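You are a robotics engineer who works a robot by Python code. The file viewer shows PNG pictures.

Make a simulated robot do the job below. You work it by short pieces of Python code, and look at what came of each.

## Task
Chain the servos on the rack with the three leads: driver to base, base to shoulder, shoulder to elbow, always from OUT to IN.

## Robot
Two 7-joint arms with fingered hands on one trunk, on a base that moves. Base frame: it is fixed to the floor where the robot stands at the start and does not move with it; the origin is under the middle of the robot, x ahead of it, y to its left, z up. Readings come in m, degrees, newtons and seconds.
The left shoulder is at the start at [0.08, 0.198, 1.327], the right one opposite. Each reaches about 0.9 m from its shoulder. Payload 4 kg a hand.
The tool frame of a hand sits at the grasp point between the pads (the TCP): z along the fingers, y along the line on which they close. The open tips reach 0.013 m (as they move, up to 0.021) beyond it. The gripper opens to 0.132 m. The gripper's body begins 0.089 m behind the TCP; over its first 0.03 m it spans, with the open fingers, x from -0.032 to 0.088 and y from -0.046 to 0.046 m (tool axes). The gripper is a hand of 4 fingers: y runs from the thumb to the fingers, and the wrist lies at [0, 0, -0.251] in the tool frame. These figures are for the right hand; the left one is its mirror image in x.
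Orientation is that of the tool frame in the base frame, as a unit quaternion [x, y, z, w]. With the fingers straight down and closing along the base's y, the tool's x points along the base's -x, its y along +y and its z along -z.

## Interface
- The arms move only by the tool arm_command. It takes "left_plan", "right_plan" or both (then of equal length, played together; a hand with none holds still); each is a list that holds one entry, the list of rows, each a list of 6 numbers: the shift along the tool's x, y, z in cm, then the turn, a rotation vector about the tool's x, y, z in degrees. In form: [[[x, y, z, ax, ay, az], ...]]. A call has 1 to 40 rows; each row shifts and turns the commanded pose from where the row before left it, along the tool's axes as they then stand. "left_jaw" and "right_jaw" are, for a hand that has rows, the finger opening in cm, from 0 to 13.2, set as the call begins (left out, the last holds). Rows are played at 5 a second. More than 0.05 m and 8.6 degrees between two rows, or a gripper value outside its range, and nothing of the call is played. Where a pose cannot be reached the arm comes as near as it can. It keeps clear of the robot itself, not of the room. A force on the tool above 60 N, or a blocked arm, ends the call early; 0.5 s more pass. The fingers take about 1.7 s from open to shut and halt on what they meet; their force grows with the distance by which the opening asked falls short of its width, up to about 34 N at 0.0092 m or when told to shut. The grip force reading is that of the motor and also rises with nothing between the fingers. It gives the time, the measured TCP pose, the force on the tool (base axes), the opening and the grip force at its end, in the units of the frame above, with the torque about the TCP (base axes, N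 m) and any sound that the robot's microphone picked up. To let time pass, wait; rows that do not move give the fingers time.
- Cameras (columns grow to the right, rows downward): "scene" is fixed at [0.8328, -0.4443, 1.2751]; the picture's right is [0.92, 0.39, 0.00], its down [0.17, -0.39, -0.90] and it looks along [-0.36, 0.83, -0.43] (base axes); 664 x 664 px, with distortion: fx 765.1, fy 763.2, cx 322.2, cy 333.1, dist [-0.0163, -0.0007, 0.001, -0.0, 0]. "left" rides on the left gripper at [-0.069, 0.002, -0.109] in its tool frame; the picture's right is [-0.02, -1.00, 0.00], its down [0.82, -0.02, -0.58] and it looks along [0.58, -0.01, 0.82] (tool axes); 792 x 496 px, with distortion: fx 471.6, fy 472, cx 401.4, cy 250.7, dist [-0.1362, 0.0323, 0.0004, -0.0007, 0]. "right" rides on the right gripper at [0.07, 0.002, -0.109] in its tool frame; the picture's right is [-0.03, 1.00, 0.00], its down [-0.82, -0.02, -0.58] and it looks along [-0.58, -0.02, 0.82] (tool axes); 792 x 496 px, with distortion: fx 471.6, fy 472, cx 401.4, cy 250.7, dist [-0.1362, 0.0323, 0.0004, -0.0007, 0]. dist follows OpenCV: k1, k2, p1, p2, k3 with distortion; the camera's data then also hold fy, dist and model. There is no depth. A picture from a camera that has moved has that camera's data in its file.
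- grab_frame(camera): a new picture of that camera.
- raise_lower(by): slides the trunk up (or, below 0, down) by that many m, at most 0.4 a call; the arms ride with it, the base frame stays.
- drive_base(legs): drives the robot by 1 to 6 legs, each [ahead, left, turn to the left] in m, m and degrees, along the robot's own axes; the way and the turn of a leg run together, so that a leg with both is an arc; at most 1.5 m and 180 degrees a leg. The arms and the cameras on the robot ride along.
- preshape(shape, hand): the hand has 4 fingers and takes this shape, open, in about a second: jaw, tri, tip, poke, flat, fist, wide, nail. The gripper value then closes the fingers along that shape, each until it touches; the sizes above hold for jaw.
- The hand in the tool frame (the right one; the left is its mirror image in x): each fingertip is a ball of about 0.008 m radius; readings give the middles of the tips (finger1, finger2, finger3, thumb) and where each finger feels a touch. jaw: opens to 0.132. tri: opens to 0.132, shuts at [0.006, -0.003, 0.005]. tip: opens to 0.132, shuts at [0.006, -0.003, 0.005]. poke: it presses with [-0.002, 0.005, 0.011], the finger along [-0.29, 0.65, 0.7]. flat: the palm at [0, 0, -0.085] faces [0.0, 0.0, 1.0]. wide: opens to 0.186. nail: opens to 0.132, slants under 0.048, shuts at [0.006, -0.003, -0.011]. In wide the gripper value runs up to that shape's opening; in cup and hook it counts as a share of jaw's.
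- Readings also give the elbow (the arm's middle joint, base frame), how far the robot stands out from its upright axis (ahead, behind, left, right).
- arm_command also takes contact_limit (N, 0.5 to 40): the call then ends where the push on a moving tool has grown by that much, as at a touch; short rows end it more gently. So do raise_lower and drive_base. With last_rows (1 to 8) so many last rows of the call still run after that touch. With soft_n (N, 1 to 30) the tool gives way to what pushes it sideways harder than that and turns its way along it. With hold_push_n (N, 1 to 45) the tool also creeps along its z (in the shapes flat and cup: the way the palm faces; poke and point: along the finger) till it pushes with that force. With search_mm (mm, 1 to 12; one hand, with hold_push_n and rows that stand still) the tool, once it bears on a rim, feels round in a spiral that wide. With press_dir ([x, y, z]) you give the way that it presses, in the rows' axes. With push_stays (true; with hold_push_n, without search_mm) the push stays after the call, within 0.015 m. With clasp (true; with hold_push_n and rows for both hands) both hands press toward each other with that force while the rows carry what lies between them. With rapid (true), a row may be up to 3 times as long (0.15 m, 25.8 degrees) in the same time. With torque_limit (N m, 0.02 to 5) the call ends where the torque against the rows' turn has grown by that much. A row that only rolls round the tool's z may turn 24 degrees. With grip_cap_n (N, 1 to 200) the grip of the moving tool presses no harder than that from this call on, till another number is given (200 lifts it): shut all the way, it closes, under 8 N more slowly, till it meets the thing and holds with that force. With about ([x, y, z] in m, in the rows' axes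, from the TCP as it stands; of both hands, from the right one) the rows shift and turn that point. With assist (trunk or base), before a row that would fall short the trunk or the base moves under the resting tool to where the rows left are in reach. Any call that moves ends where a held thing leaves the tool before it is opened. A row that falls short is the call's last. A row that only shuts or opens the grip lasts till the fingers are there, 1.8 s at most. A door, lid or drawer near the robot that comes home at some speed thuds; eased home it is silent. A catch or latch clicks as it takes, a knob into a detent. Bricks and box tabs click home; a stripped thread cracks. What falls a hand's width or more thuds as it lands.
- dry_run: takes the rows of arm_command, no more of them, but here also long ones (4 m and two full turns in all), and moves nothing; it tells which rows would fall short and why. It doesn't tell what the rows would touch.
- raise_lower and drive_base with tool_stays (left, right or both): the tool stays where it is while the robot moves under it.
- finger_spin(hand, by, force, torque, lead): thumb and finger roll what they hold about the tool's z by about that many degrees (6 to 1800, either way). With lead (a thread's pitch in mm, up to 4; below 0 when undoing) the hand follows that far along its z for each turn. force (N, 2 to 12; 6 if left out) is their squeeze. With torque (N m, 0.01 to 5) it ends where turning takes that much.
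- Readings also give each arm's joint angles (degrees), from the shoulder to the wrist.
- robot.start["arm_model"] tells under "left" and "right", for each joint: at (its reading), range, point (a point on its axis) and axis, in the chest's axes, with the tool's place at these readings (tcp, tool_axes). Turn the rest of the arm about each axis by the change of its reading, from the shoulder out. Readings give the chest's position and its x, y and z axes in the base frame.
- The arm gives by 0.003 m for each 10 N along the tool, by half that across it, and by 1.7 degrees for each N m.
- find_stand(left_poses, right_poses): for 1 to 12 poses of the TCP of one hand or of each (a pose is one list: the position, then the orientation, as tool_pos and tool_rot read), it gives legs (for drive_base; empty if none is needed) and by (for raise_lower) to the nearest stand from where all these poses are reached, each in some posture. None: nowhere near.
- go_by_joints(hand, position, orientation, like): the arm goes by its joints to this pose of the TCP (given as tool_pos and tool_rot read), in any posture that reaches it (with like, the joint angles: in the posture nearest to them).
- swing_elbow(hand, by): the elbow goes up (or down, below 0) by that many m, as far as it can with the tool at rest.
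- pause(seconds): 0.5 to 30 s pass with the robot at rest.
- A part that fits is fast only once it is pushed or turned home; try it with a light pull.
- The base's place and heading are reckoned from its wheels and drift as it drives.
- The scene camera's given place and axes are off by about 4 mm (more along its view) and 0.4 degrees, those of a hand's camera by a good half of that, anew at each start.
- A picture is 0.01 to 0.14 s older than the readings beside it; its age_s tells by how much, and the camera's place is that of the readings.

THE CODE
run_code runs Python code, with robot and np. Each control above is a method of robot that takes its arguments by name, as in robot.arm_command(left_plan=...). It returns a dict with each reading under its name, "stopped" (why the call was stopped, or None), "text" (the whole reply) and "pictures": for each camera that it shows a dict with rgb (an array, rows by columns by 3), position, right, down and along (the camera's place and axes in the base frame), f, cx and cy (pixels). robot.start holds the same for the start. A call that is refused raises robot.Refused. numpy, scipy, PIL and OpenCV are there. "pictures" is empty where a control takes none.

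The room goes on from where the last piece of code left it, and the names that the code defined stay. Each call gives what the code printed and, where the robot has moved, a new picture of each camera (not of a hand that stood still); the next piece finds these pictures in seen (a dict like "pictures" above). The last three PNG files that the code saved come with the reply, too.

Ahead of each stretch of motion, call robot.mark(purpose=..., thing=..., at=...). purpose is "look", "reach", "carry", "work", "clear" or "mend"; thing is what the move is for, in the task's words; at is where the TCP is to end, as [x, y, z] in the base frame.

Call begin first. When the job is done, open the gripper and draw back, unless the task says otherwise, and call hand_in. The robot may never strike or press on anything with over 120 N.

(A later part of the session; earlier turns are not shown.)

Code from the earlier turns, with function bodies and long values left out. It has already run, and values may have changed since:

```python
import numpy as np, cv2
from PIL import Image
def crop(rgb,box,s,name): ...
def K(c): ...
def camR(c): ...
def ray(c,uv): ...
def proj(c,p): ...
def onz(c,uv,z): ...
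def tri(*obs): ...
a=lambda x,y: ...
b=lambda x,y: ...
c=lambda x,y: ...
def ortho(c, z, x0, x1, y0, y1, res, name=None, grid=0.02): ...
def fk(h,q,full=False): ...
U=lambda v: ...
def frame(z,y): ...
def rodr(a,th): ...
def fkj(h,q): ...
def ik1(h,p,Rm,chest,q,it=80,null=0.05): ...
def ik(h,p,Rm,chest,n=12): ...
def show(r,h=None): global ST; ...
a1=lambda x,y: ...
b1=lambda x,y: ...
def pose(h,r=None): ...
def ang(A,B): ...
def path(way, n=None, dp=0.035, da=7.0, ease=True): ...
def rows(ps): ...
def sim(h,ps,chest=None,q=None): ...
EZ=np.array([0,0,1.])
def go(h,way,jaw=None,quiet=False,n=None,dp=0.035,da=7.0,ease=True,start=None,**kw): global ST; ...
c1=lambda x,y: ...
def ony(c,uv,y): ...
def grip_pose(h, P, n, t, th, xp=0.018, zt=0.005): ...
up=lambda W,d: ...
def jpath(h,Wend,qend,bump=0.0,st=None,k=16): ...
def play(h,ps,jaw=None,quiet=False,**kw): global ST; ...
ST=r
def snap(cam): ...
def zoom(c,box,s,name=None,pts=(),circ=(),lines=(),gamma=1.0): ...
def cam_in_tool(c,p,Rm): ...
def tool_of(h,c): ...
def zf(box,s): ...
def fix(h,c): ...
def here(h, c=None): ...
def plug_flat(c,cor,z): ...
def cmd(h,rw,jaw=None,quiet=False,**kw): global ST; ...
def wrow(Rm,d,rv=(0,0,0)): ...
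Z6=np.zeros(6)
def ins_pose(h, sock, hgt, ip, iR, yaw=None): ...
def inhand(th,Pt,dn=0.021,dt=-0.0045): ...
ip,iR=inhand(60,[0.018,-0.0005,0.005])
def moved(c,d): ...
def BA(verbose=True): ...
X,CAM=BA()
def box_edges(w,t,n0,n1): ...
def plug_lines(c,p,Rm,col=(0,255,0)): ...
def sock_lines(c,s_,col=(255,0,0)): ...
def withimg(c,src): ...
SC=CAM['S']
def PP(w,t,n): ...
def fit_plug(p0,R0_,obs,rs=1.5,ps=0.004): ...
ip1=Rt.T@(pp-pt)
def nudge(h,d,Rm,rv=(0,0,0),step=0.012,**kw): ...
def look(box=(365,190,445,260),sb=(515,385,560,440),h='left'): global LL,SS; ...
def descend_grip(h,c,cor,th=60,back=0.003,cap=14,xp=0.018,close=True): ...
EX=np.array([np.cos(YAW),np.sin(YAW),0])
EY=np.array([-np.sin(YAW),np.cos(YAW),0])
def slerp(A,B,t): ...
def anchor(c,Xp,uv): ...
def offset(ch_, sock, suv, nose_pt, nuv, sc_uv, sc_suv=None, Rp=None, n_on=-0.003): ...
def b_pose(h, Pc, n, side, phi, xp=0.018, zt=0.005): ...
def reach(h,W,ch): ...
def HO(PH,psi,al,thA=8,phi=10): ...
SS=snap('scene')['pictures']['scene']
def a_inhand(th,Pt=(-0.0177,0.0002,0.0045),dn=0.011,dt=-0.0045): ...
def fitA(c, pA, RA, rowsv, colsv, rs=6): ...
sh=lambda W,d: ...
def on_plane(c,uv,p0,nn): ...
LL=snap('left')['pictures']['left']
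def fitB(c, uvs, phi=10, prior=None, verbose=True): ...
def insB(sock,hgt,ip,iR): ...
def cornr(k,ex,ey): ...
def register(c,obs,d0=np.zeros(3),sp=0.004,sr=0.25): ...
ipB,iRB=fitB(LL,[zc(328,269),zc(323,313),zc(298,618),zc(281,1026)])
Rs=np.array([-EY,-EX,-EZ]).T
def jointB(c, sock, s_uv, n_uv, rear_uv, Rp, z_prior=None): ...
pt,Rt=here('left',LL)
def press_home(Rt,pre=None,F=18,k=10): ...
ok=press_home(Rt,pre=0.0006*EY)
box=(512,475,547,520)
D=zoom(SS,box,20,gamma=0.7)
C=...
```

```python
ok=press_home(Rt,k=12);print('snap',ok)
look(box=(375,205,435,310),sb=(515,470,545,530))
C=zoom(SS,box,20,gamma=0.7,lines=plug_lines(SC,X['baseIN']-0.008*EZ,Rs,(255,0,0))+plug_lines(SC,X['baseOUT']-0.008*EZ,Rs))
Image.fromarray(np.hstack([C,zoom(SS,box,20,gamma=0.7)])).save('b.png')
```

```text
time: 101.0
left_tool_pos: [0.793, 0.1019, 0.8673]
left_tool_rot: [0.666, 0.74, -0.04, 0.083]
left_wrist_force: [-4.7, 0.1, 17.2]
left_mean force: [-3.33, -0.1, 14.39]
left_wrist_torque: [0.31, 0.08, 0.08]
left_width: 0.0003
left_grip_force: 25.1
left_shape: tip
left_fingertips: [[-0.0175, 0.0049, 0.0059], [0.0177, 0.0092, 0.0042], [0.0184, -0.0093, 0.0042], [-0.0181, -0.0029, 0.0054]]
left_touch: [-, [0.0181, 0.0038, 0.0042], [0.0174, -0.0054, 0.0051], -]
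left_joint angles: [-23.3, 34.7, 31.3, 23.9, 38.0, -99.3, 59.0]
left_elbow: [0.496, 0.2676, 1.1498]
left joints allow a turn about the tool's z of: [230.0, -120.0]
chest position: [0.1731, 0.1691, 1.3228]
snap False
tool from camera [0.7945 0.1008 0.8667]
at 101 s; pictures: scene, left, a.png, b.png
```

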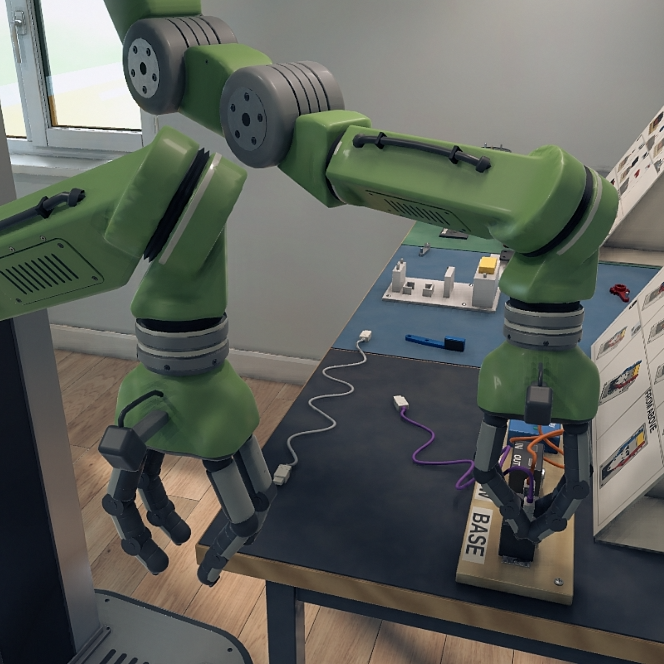

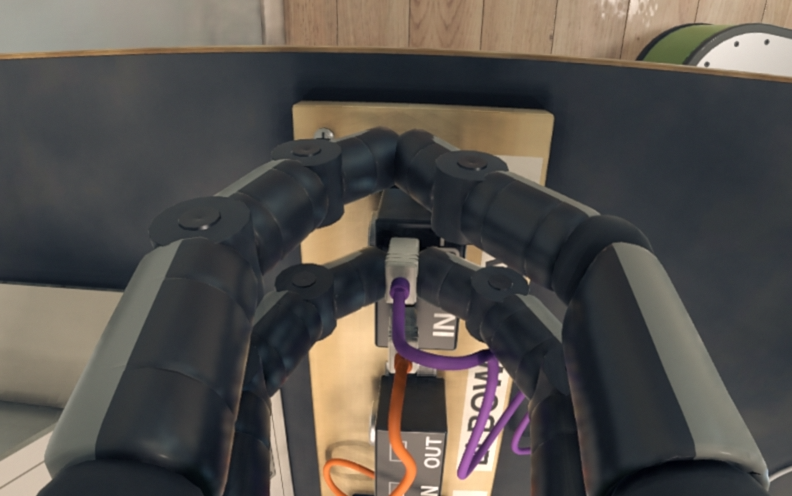

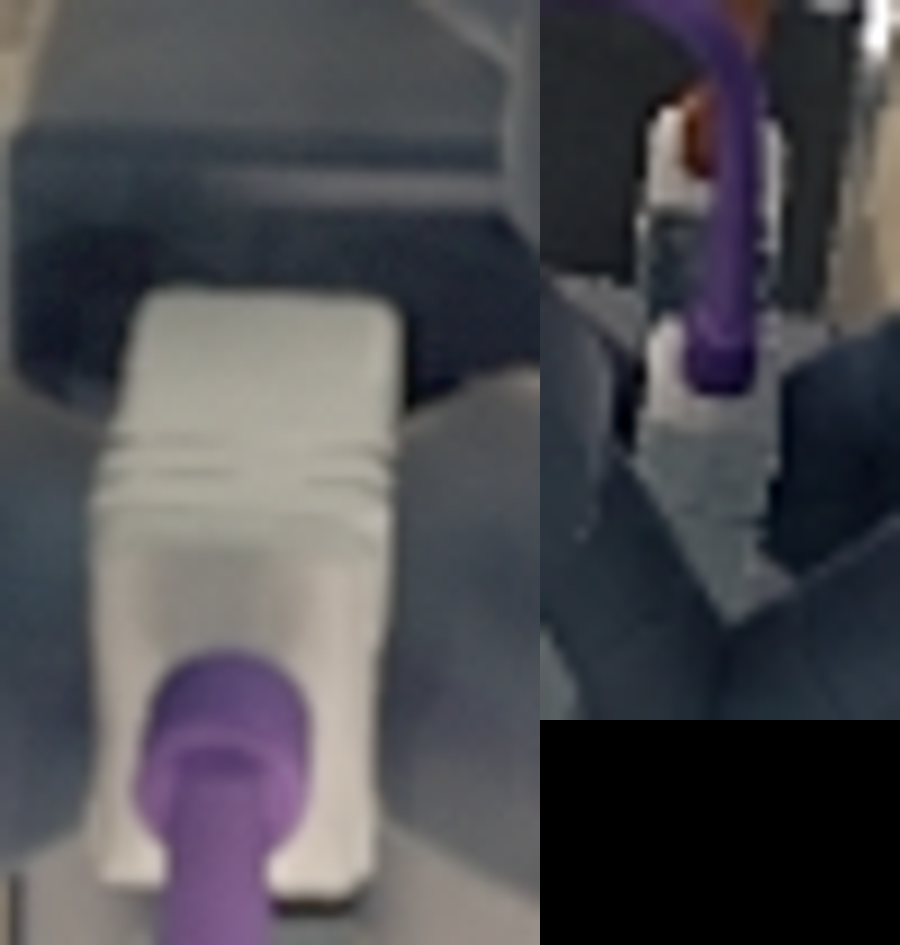

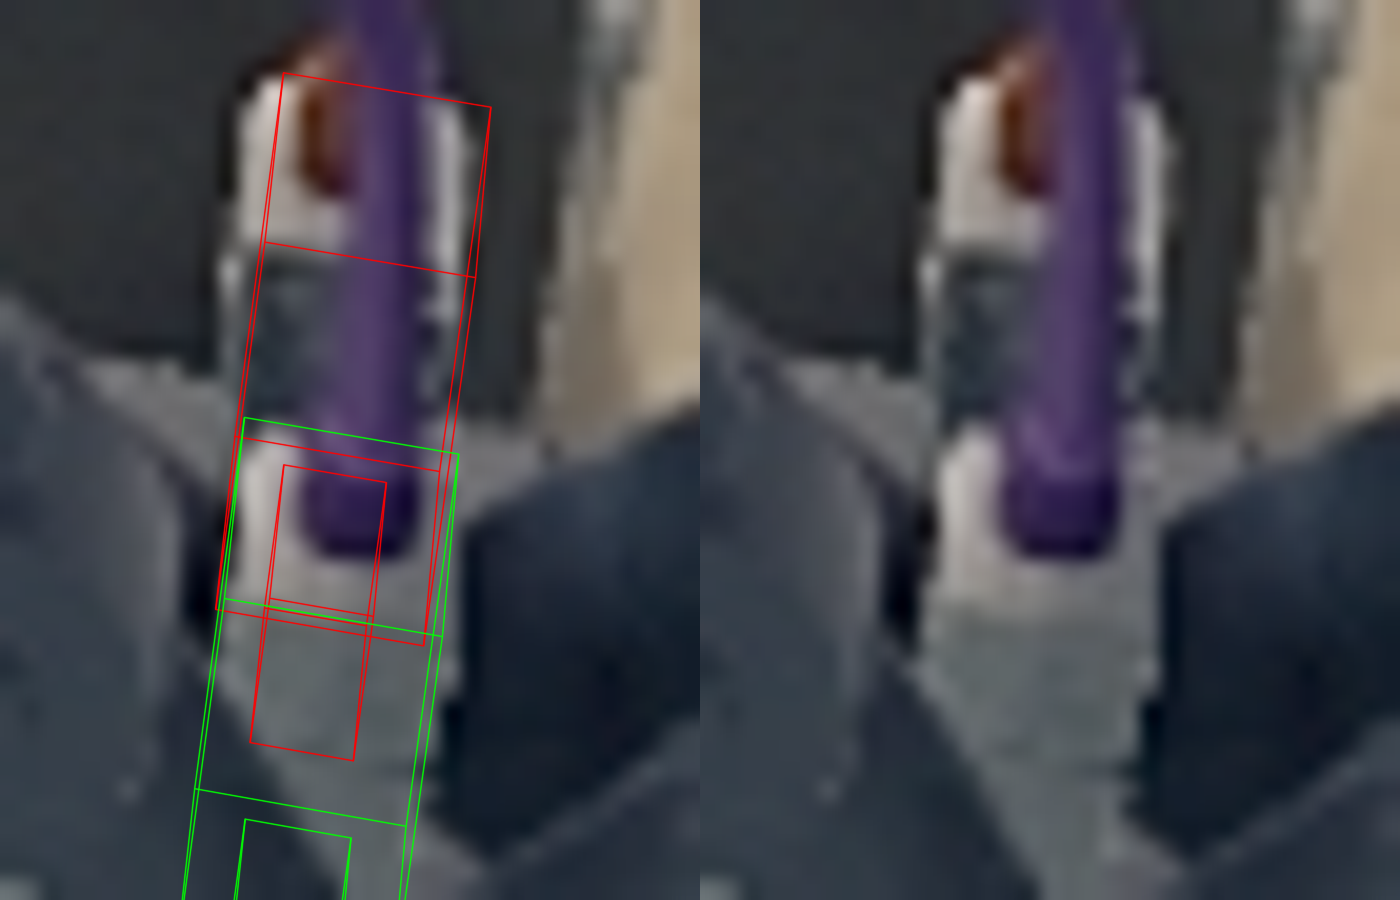

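```python
def seat_view(keys=('baseIN','baseOUT'),box=(512,475,547,520),s=20,name='b.png'):
    L=[]
    for k in keys: L+=plug_lines(SC,X[k]-0.008*EZ,Rs)
    Image.fromarray(np.hstack([zoom(SS,box,s,gamma=0.7,lines=L),zoom(SS,box,s,gamma=0.7)])).save(name)
r=cmd('left',[wrow(Rt,0.002*EZ)]*4+[Z6]*3,quiet=True);print(r['left_mean force'],r['left_tool_pos'])
for k in range(8):
    if r['left_mean force'][2]<-2.3: break
    stp=np.clip((r['left_mean force'][2]+3.0)/2.2,0.6,3)*1e-3
    r=cmd('left',[wrow(Rt,stp*EZ),Z6,Z6,Z6],quiet=True);print(round(stp*1e3,1),r['left_mean force'],r['left_tool_pos'],'heard' in r['text'])
look(box=(375,205,435,310),sb=(515,470,545,530));seat_view()
```

```text
[-1.76, -0.71, 6.12] [0.7941, 0.1009, 0.8681]
3.0 [-0.28, -0.52, 3.03] [0.7938, 0.101, 0.8685] False
2.7 [0.97, -1.54, -2.0] [0.7928, 0.1017, 0.8691] False
0.6 [1.77, -1.35, -4.48] [0.7927, 0.102, 0.8695] False
tool from camera [0.7928 0.1018 0.8694]
at 105 s; pictures: scene, a.png, b.png
```

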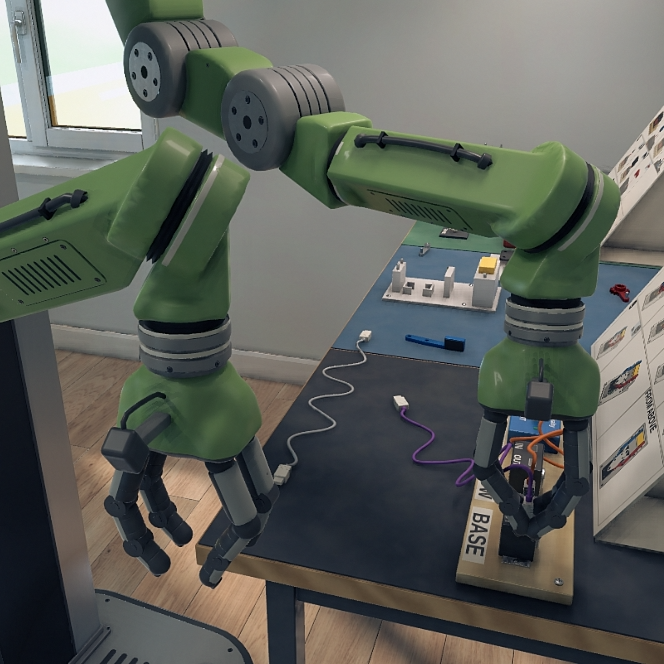

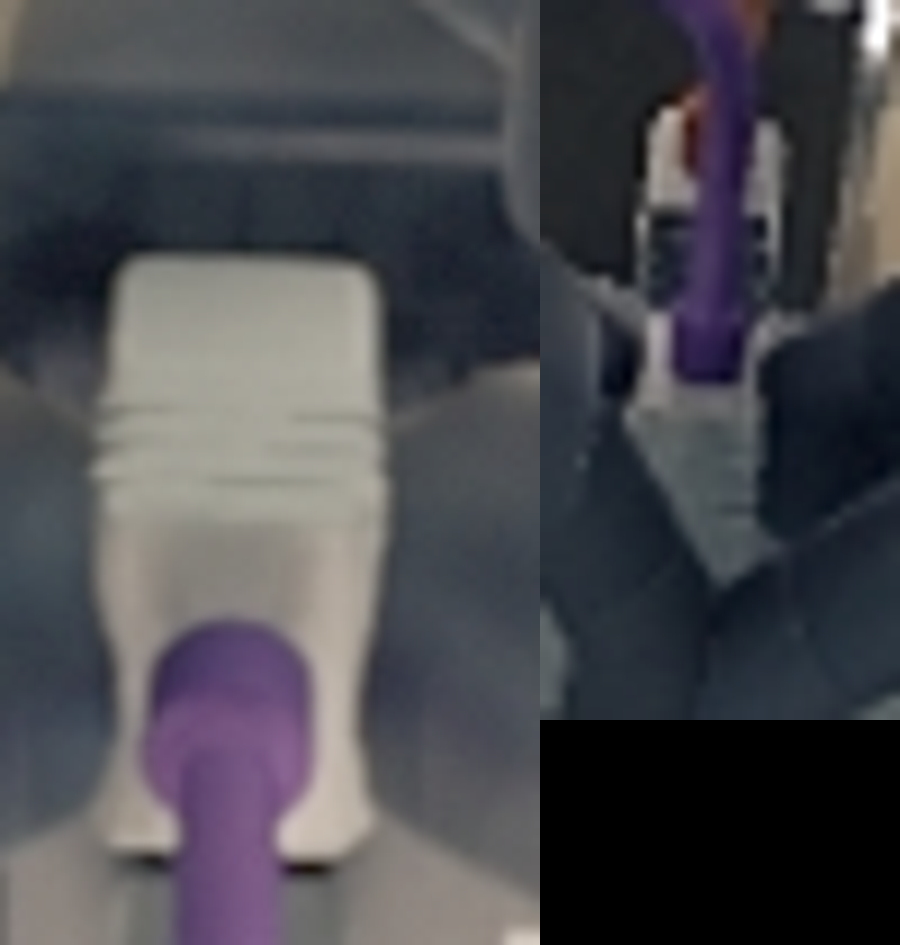

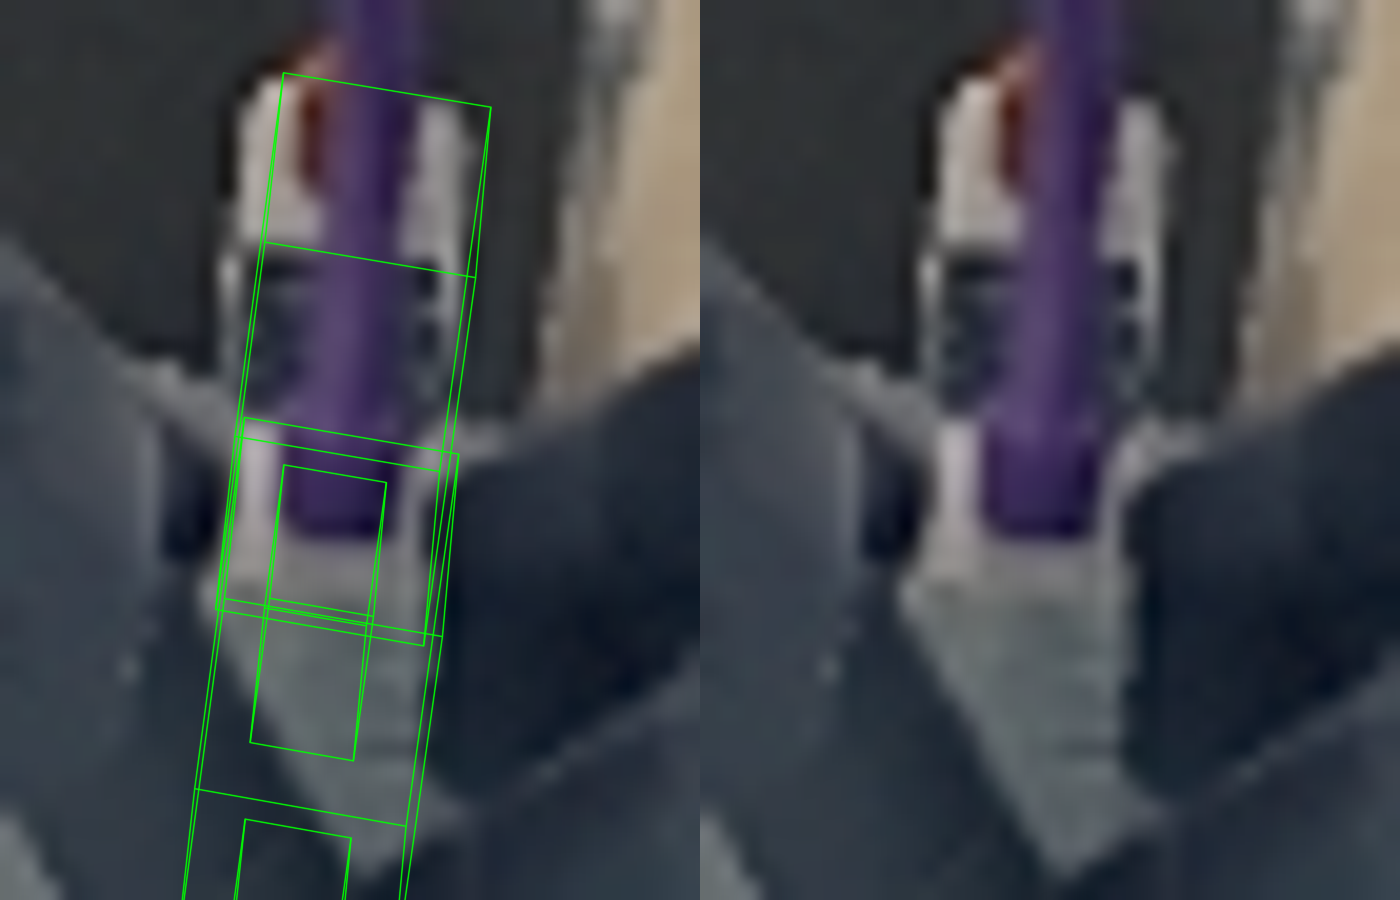

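```python
robot.mark(purpose='work',thing='plug in base OUT: lift clear and press home again',at=list(map(float,pose('left')[0]+[0,0,0.01])))
zst=pose('left')[0][2]
for k in range(14):
    f=np.array(r['left_mean force'])
    r=cmd('left',[wrow(Rt,0.0012*EZ+np.clip(f*[1,1,0],-2,2)*0.00015),Z6,Z6],quiet=True)
    print(k,r['left_mean force'],round((r['left_tool_pos'][2]-zst)*1e3,1),[l for l in r['text'].split('\n') if l.startswith(('heard','stopped'))])
    if r['left_mean force'][2]<-13 or (r['left_mean force'][2]>-0.6 and r['left_tool_pos'][2]-zst>0.005): break
look(box=(375,205,435,310),sb=(515,470,545,530));seat_view()
```

```text
0 [0.52, 0.06, -4.51] 0.1 []
1 [0.64, 0.34, -7.47] -0.1 []
2 [0.28, 0.01, -8.34] 2.4 []
3 [-0.21, 0.31, -8.23] 3.5 []
4 [-0.63, 0.01, -0.5] 7.2 ['heard: pop']
tool from camera [0.7942 0.1017 0.8759]
at 109 s; pictures: scene, left, a.png, b.png
```

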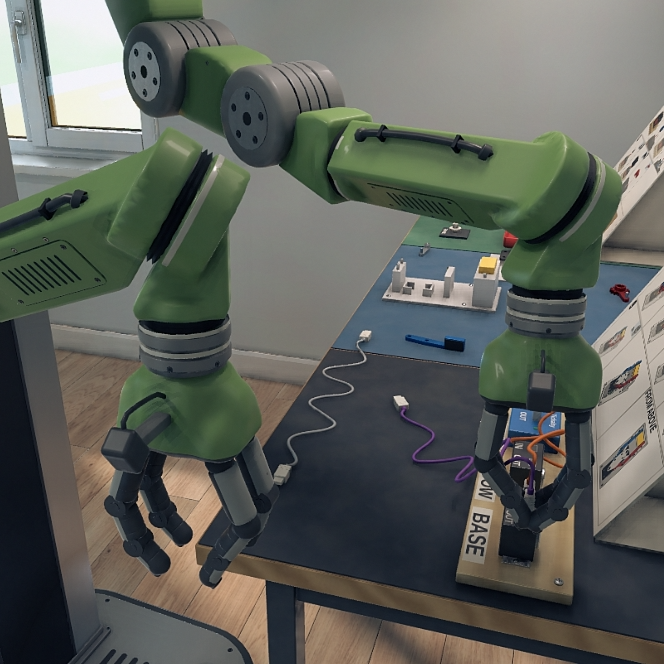

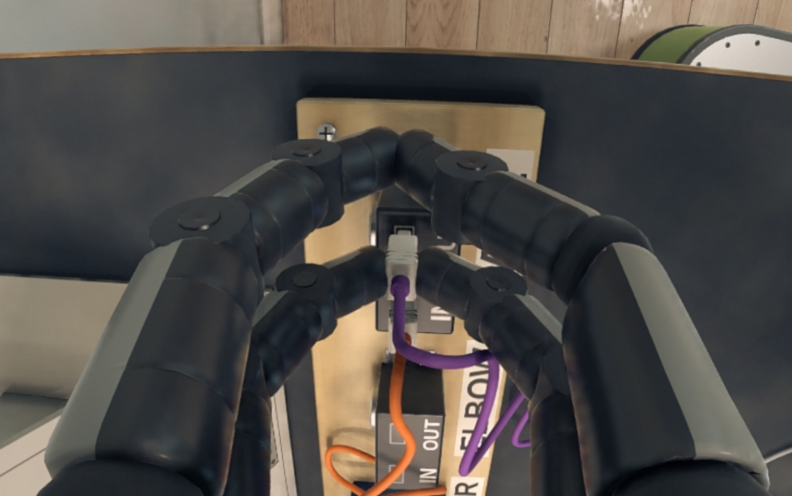

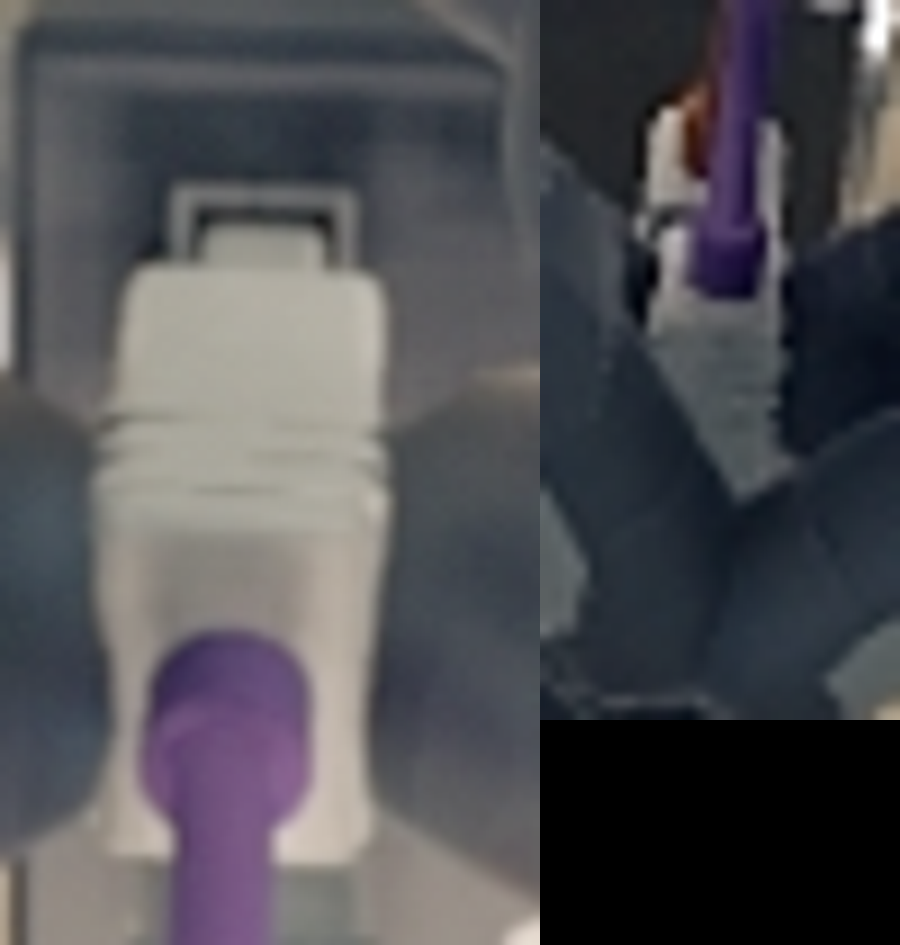

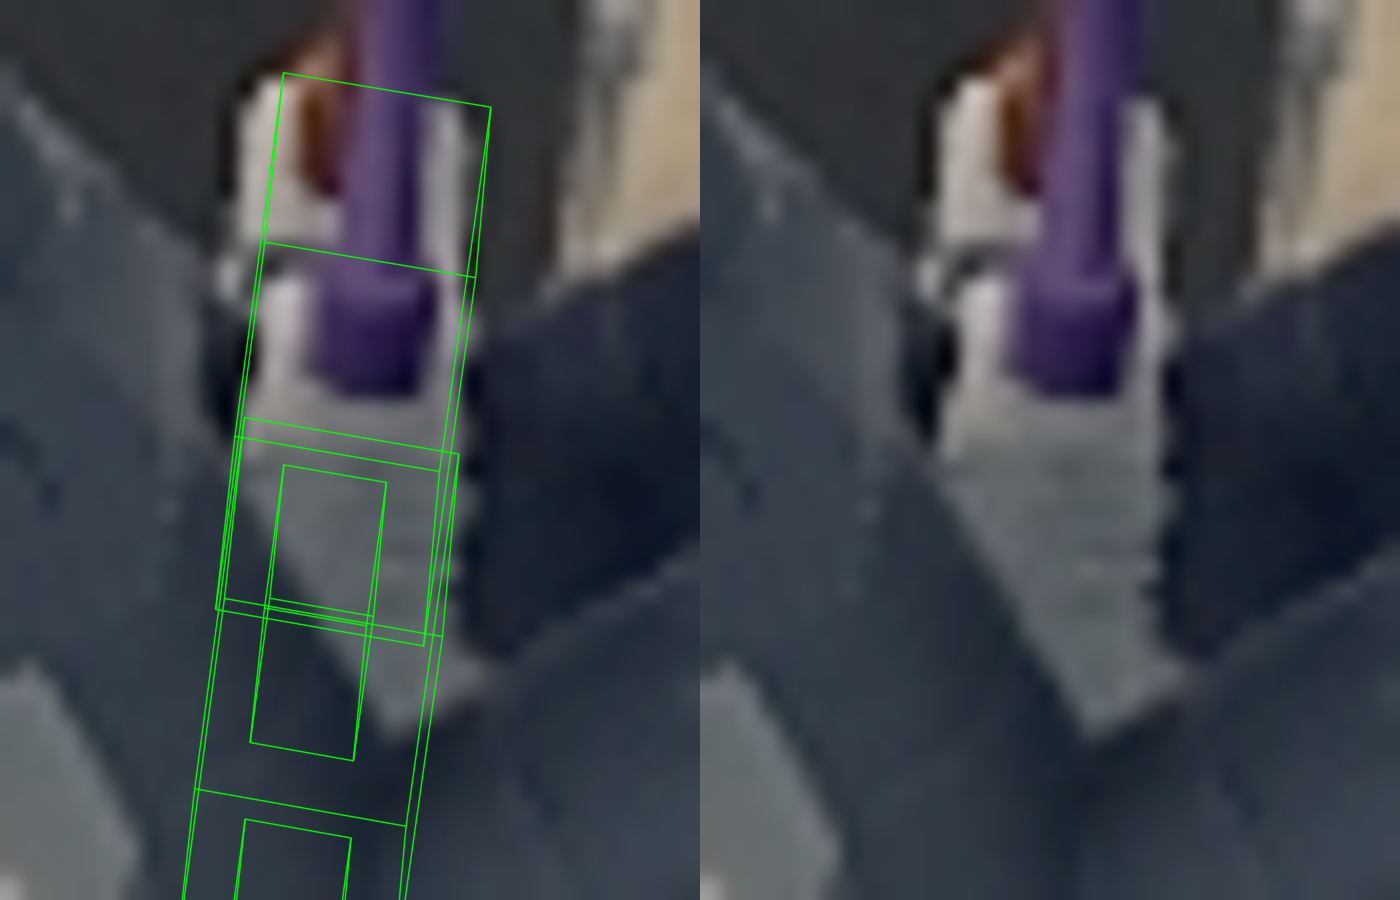

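```python
r=cmd('left',[wrow(Rt,-0.0015*EZ)]*7,contact_limit=6,quiet=True);print(r['stopped'],r['left_tool_pos'],r['left_wrist_force'],[l for l in r['text'].split('\n') if l.startswith('heard')])
if r['left_tool_pos'][2]<zst+0.0062:
    ok=press_home(Rt,pre=-0.0008*EX);print('snap',ok)
look(box=(375,205,435,310),sb=(515,470,545,530));seat_view()
```

```text
stopped in row 6 (left hand): the force on the tool changed by as much as was asked; the commanded pose now lies on the row's line, as far along as the tool got [0.793, 0.1016, 0.8739] [-0.2, 1.0, -0.4] []
time: 113.4
left_tool_pos: [0.7938, 0.0999, 0.8678]
left_tool_rot: [0.667, 0.74, -0.039, 0.082]
left_wrist_force: [-3.3, 0.9, 18.6]
left_mean force: [-2.24, 0.55, 15.33]
left_wrist_torque: [0.34, 0.06, 0.03]
left_width: 0.0003
left_grip_force: 25.3
left_shape: tip
left_fingertips: [[-0.0175, 0.0049, 0.0059], [0.018, 0.0089, 0.0038], [0.0179, -0.0081, 0.0041], [-0.0181, -0.0029, 0.0054]]
left_touch: [-, [0.018, 0.0044, 0.0035], [0.0181, -0.005, 0.0044], -]
left_joint angles: [-23.4, 34.6, 31.8, 23.5, 37.8, -99.1, 59.0]
left_elbow: [0.4962, 0.2661, 1.1507]
left joints allow a turn about the tool's z of: [230.0, -120.0]
chest position: [0.1738, 0.1678, 1.3235]
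heard: snap
snap True
tool from camera [0.793  0.1024 0.8668]
at 113 s; pictures: scene, left, a.png, b.png
```

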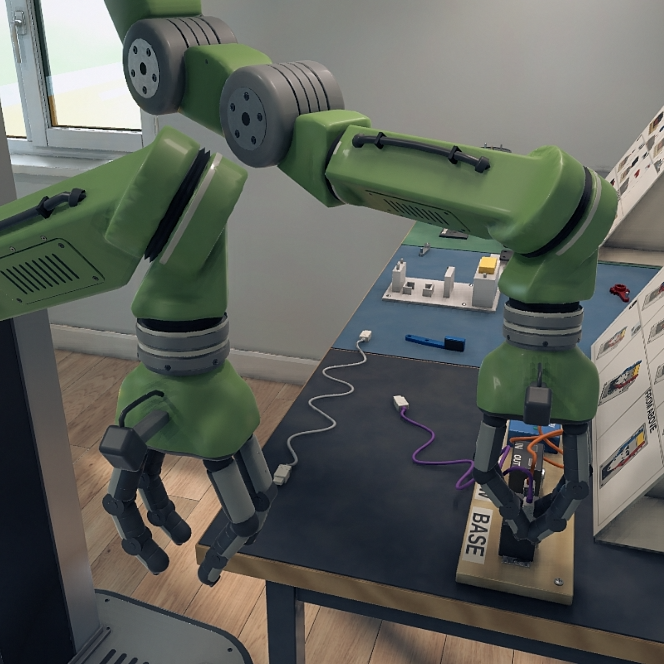

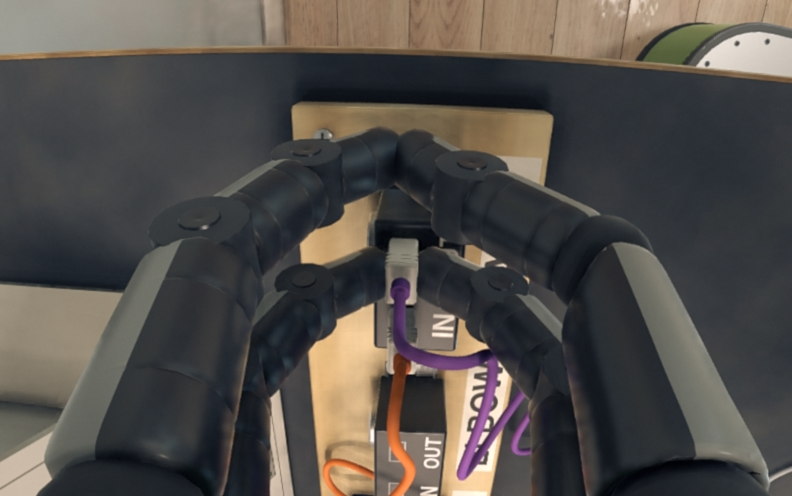

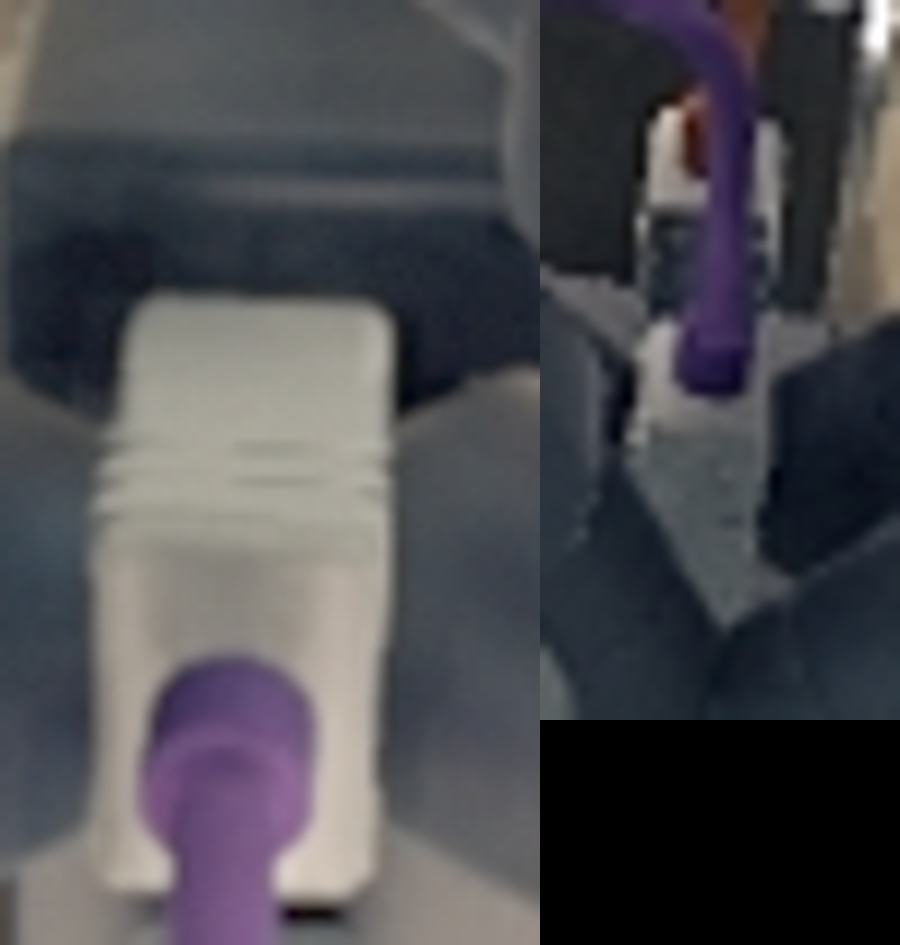

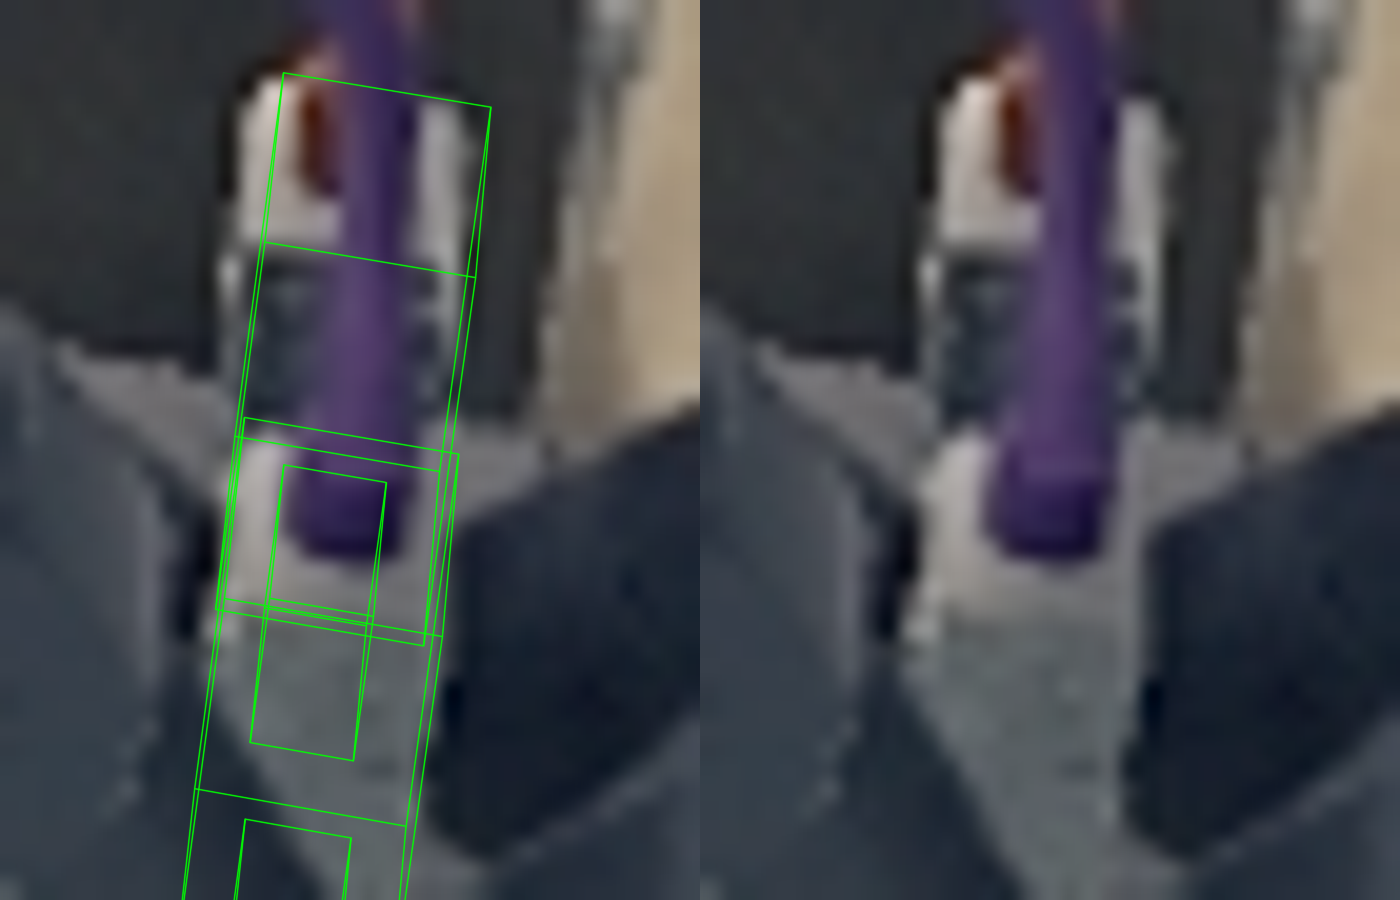

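```python
def tug(Rt,first=0.0115,pre=(0,0,0)):
    pre=np.array(pre,float)
    r=cmd('left',[wrow(Rt,first*f_*EZ+pre*f_) for f_ in (.3,.28,.22,.13,.07)]+[Z6]*3,quiet=True);print(r['left_mean force'],r['left_tool_pos'])
    for k in range(4):
        if r['left_mean force'][2]<-1.5: break
        stp=np.clip((r['left_mean force'][2]+2.5)/2.0,0.7,3)*1e-3
        r=cmd('left',[wrow(Rt,stp*EZ),Z6,Z6,Z6],quiet=True);print(round(stp*1e3,1),r['left_mean force'],r['left_tool_pos'],'heard' in r['text'])
    return r
r=tug(Rt,0.013,pre=0.0006*EX)
robot.mark(purpose='clear',thing='plug in base OUT',at=list(map(float,pose('left')[0]+[0,0,0.06])))
r=cmd('left',[wrow(Rt,-0.001*EZ)],jaw=2.6,quiet=True);print(r['left_wrist_force'],r.get('left_touch'),'heard' in r['text'])
look(box=(375,205,435,310),sb=(515,470,545,530));seat_view()
zoom(SS,(380,385,430,425),18,'c.png')
```

```text
[1.81, -1.6, -1.76] [0.7923, 0.1014, 0.8686]
[0.2, -0.3, -0.4] None False
tool from camera [0.7915 0.1016 0.8671]
at 116 s; pictures: scene, left, a.png, b.png, c.png
```

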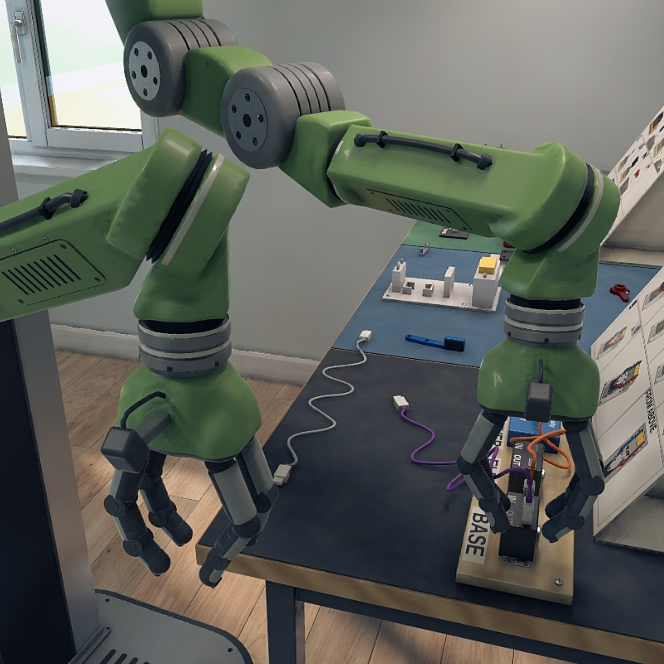

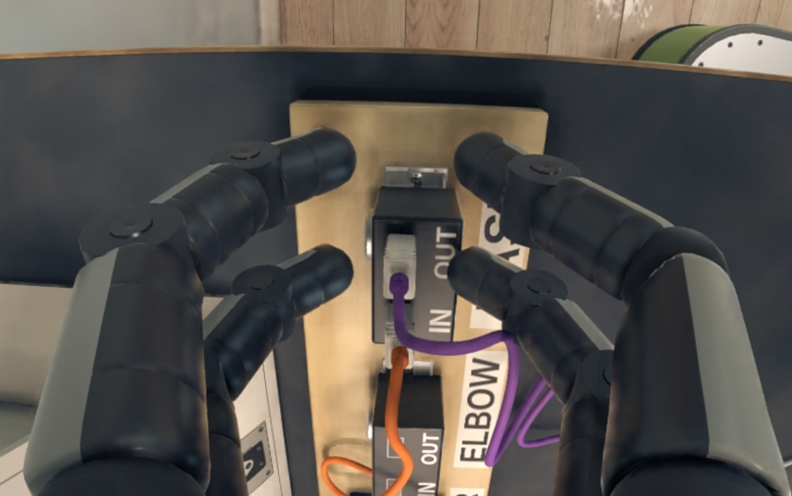

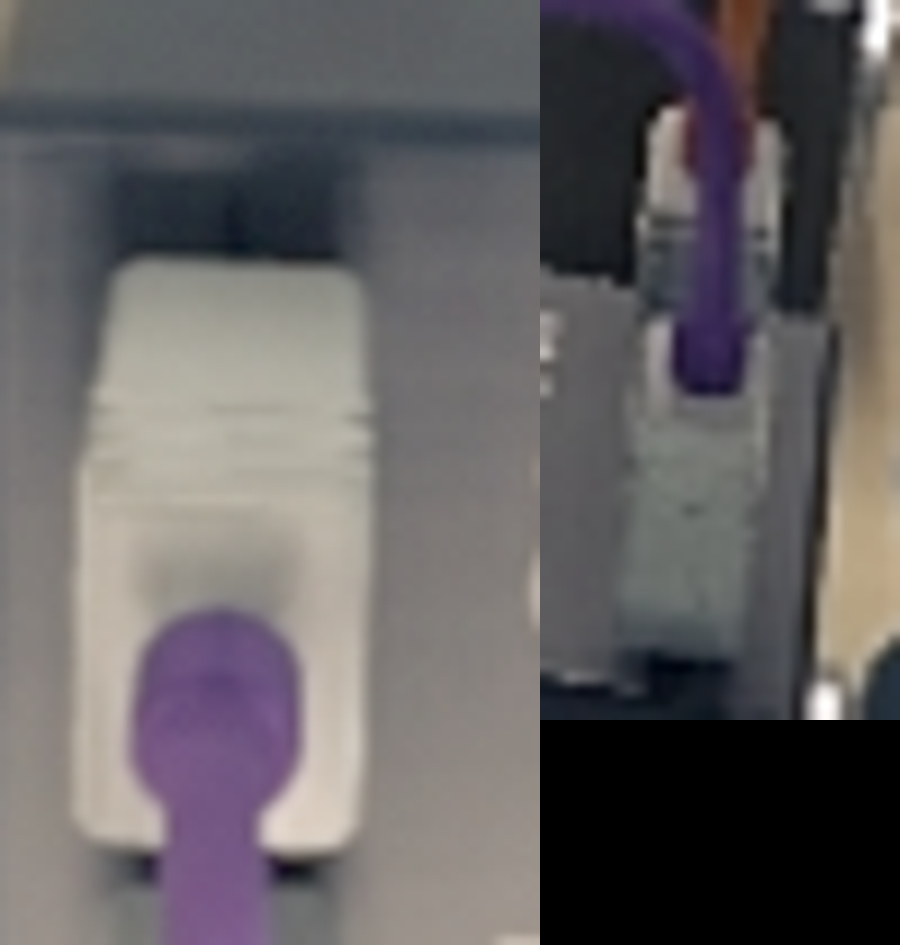

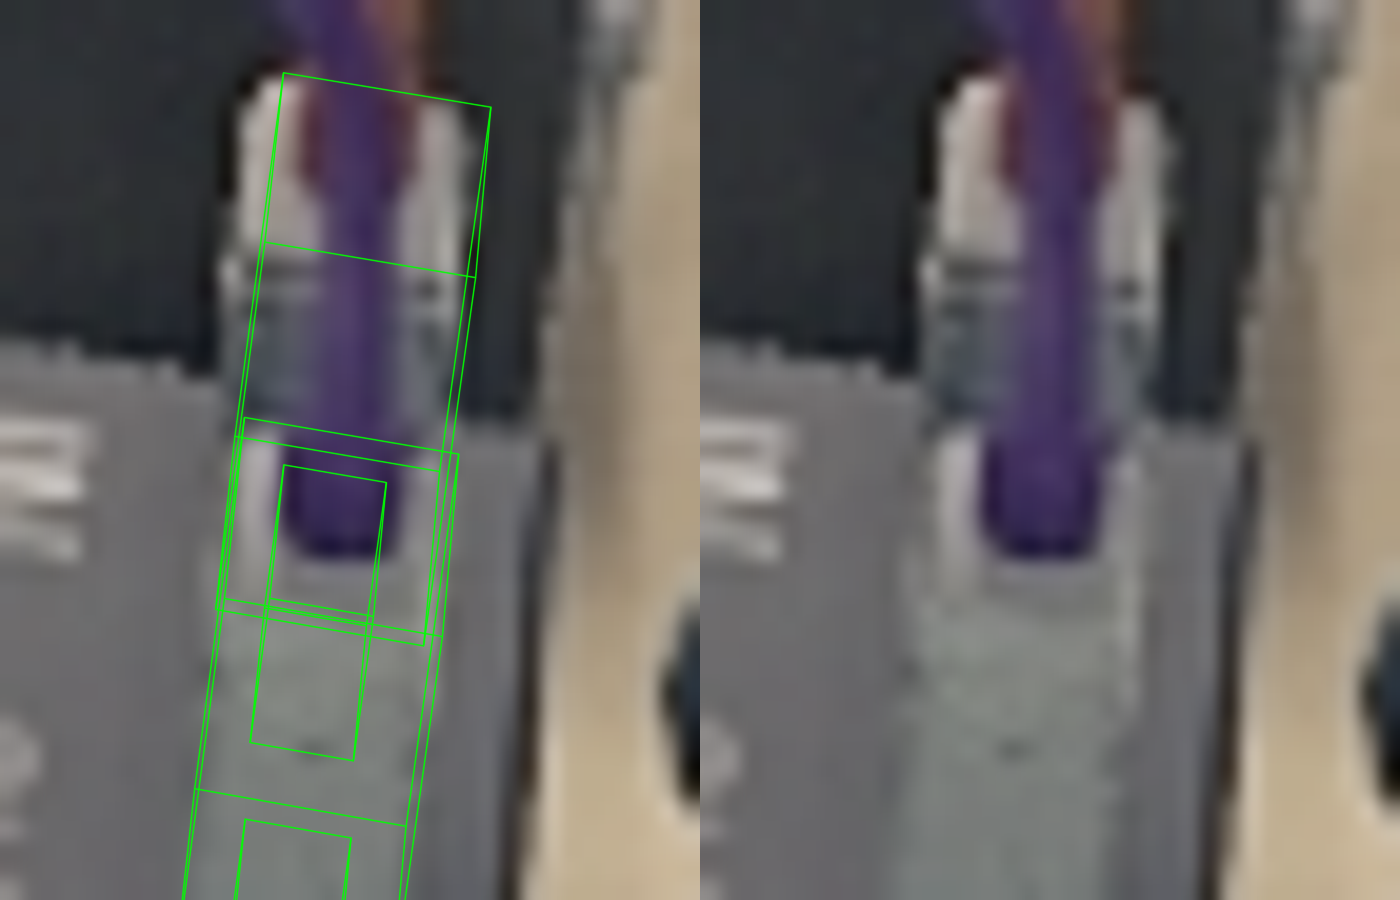

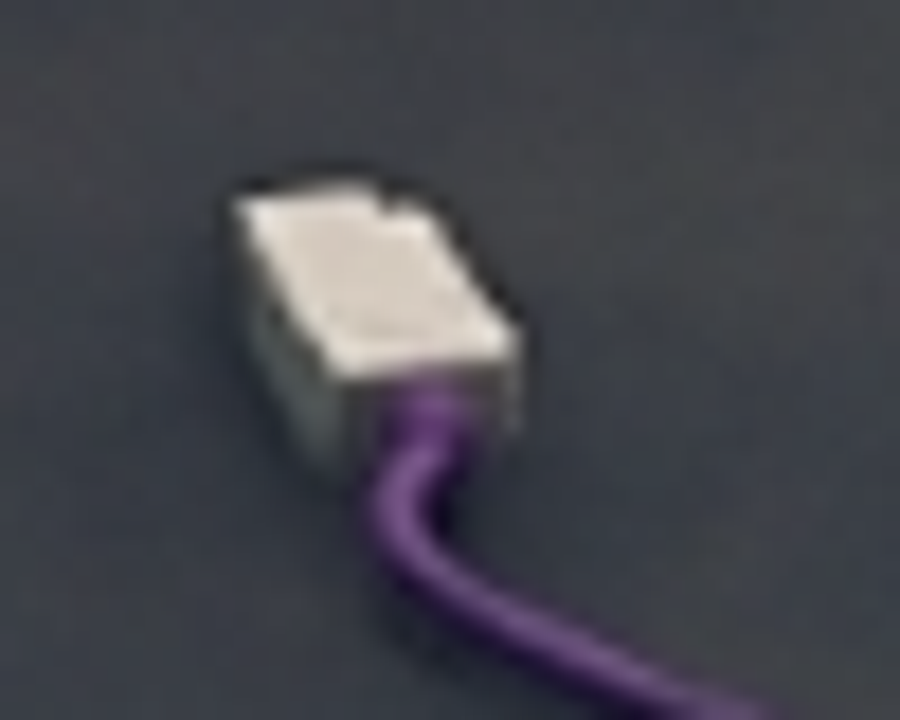

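```python
ZT=0.8095
z2=zf((380,385),18)
pc,n=plug_flat(SC,[z2(*u) for u in [(243,232),(425,206),(522,345),(335,378)]],ZT+0.0005)
DR=np.array([0.002,-0.001,0])
ch=np.array(ST['chest position'])
for th in (50,55,60):
    G4=grip_pose('left',np.r_[pc[:2],ZT]+DR-0.003*n,n,EZ,th)
    for dz in (0,0.02,0.06):
        W=up(G4,dz);print(th,dz,round(reach('left',W,ch),3),(W[0]-0.251*W[1][:,2]).round(3),[x for x in ik('left',W[0],W[1],ch,n=8) if x[1][5]<0][:1])
```

```text
plug centre [0.6086 0.3364 0.81  ] yaw 126.6 W 13.27 L 19.47
50 0 0.603 [0.722 0.185 0.988] [(7, [-21, 20, 42, 10, 37, -152, -60])]
50 0.02 0.592 [0.722 0.185 1.008] [(3, [-21, 18, 50, 6, 40, -155, -58])]
50 0.06 0.572 [0.722 0.185 1.048] []
55 0 0.623 [0.731 0.173 0.971] [(5, [-22, 30, 30, 7, 36, -153, -58])]
55 0.02 0.612 [0.731 0.173 0.991] [(0, [-22, 27, 39, 2, 39, -156, -55])]
55 0.06 0.591 [0.731 0.173 1.031] []
60 0 0.643 [0.739 0.162 0.953] [(1, [-23, 51, 3, 4, 29, -145, -60])]
60 0.02 0.631 [0.739 0.162 0.973] []
60 0.06 0.61 [0.739 0.162 1.013] []
at 116 s; pictures: none, as the robot has not moved
```

```python
G4=grip_pose('left',np.r_[pc[:2],ZT]+DR-0.003*n,n,EZ,55);n4=n;pc4=pc
ip55,iR55=inhand(55,[0.018,-0.0005,0.005],dn=0.020,dt=-0.004)
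T={'pL':('left',G4),'pL up':('left',up(G4,0.06)),'shIN':('left',ins_pose('left',X['shIN'],-0.008,ip55,iR55)),
 'gR':('right',grip_pose('right',[0.541,0.145,0.809],-EY,EZ,5)),'shOUT':('left',insB(X['shOUT'],-0.008,ipB,iRB)),
 'gL':('left',grip_pose('left',[0.502,0.497,0.809],EY,EZ,60)),'gL up':('left',grip_pose('left',[0.502,0.497,0.87],EY,EZ,60)),'elbIN':('left',ins_pose('left',X['elbIN'],-0.008,ip1,iR))}
for PH_ in ([0.61,0.13,0.895],):
    n_,t_,s_=HO(np.array(PH_),0,35)
    T['A']=('right',grip_pose('right',np.array(PH_)+0.0045*t_,n_,t_,5));T['B']=('left',b_pose('left',np.array(PH_)-0.013*n_,n_,s_,10))
for ch in ([0.177,0.07,1.323],[0.177,0.02,1.323]):
    print(ch)
    for k,(h,W) in T.items():
        print('  ',k,round(reach(h,W,ch),3),[x for x in ik(h,W[0],W[1],ch,n=8) if x[1][5]*(1 if h=='right' else -1)>0][:1])
```

```text
[0.177, 0.07, 1.323]
   pL 0.6 [(13, [-11, 16, 40, 16, 25, -150, -72])]
   pL up 0.567 [(3, [-11, 9, 62, 5, 32, -160, -67])]
   shIN 0.451 [(48, [22, -6, 23, 90, 35, -87, -81])]
   gR 0.475 [(34, [-44, -14, 52, 61, 130, 129, -9])]
   shOUT 0.556 [(31, [17, 15, 48, 34, 50, -118, 30])]
   gL 0.459 [(29, [4, -37, 51, 67, -27, -106, -138])]
   gL up 0.411 [(27, [4, -38, 48, 83, -22, -114, -144])]
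   elbIN 0.455 [(57, [-7, -9, 34, 82, 21, -93, -49])]
   A 0.442 [(1, [-17, -7, 35, 84, 162, 132, -27])]
   B 0.46 [(26, [13, -27, 69, 50, 106, -137, -41])]
[0.177, 0.02, 1.323]
   pL 0.595 [(17, [-5, 13, 40, 22, 18, -146, -82])]
   pL up 0.561 [(8, [-5, 6, 60, 13, 24, -156, -78])]
   shIN 0.469 [(47, [29, -2, 22, 86, 39, -88, -87])]
   gR 0.506 [(32, [-49, -4, 47, 55, 131, 127, -3])]
   shOUT 0.572 [(31, [22, 21, 42, 33, 50, -118, 25])]
   gL 0.464 [(24, [14, -37, 55, 62, -33, -93, -148])]
   gL up 0.416 [(16, [14, -38, 51, 79, -28, -101, -155])]
   elbIN 0.453 [(39, [0, -20, 55, 66, 22, -85, -60])]
   A 0.458 [(0, [-24, 0, 29, 85, 164, 127, -18])]
   B 0.472 [(18, [21, -26, 76, 38, 109, -144, -43])]
at 116 s; pictures: none, as the robot has not moved
```

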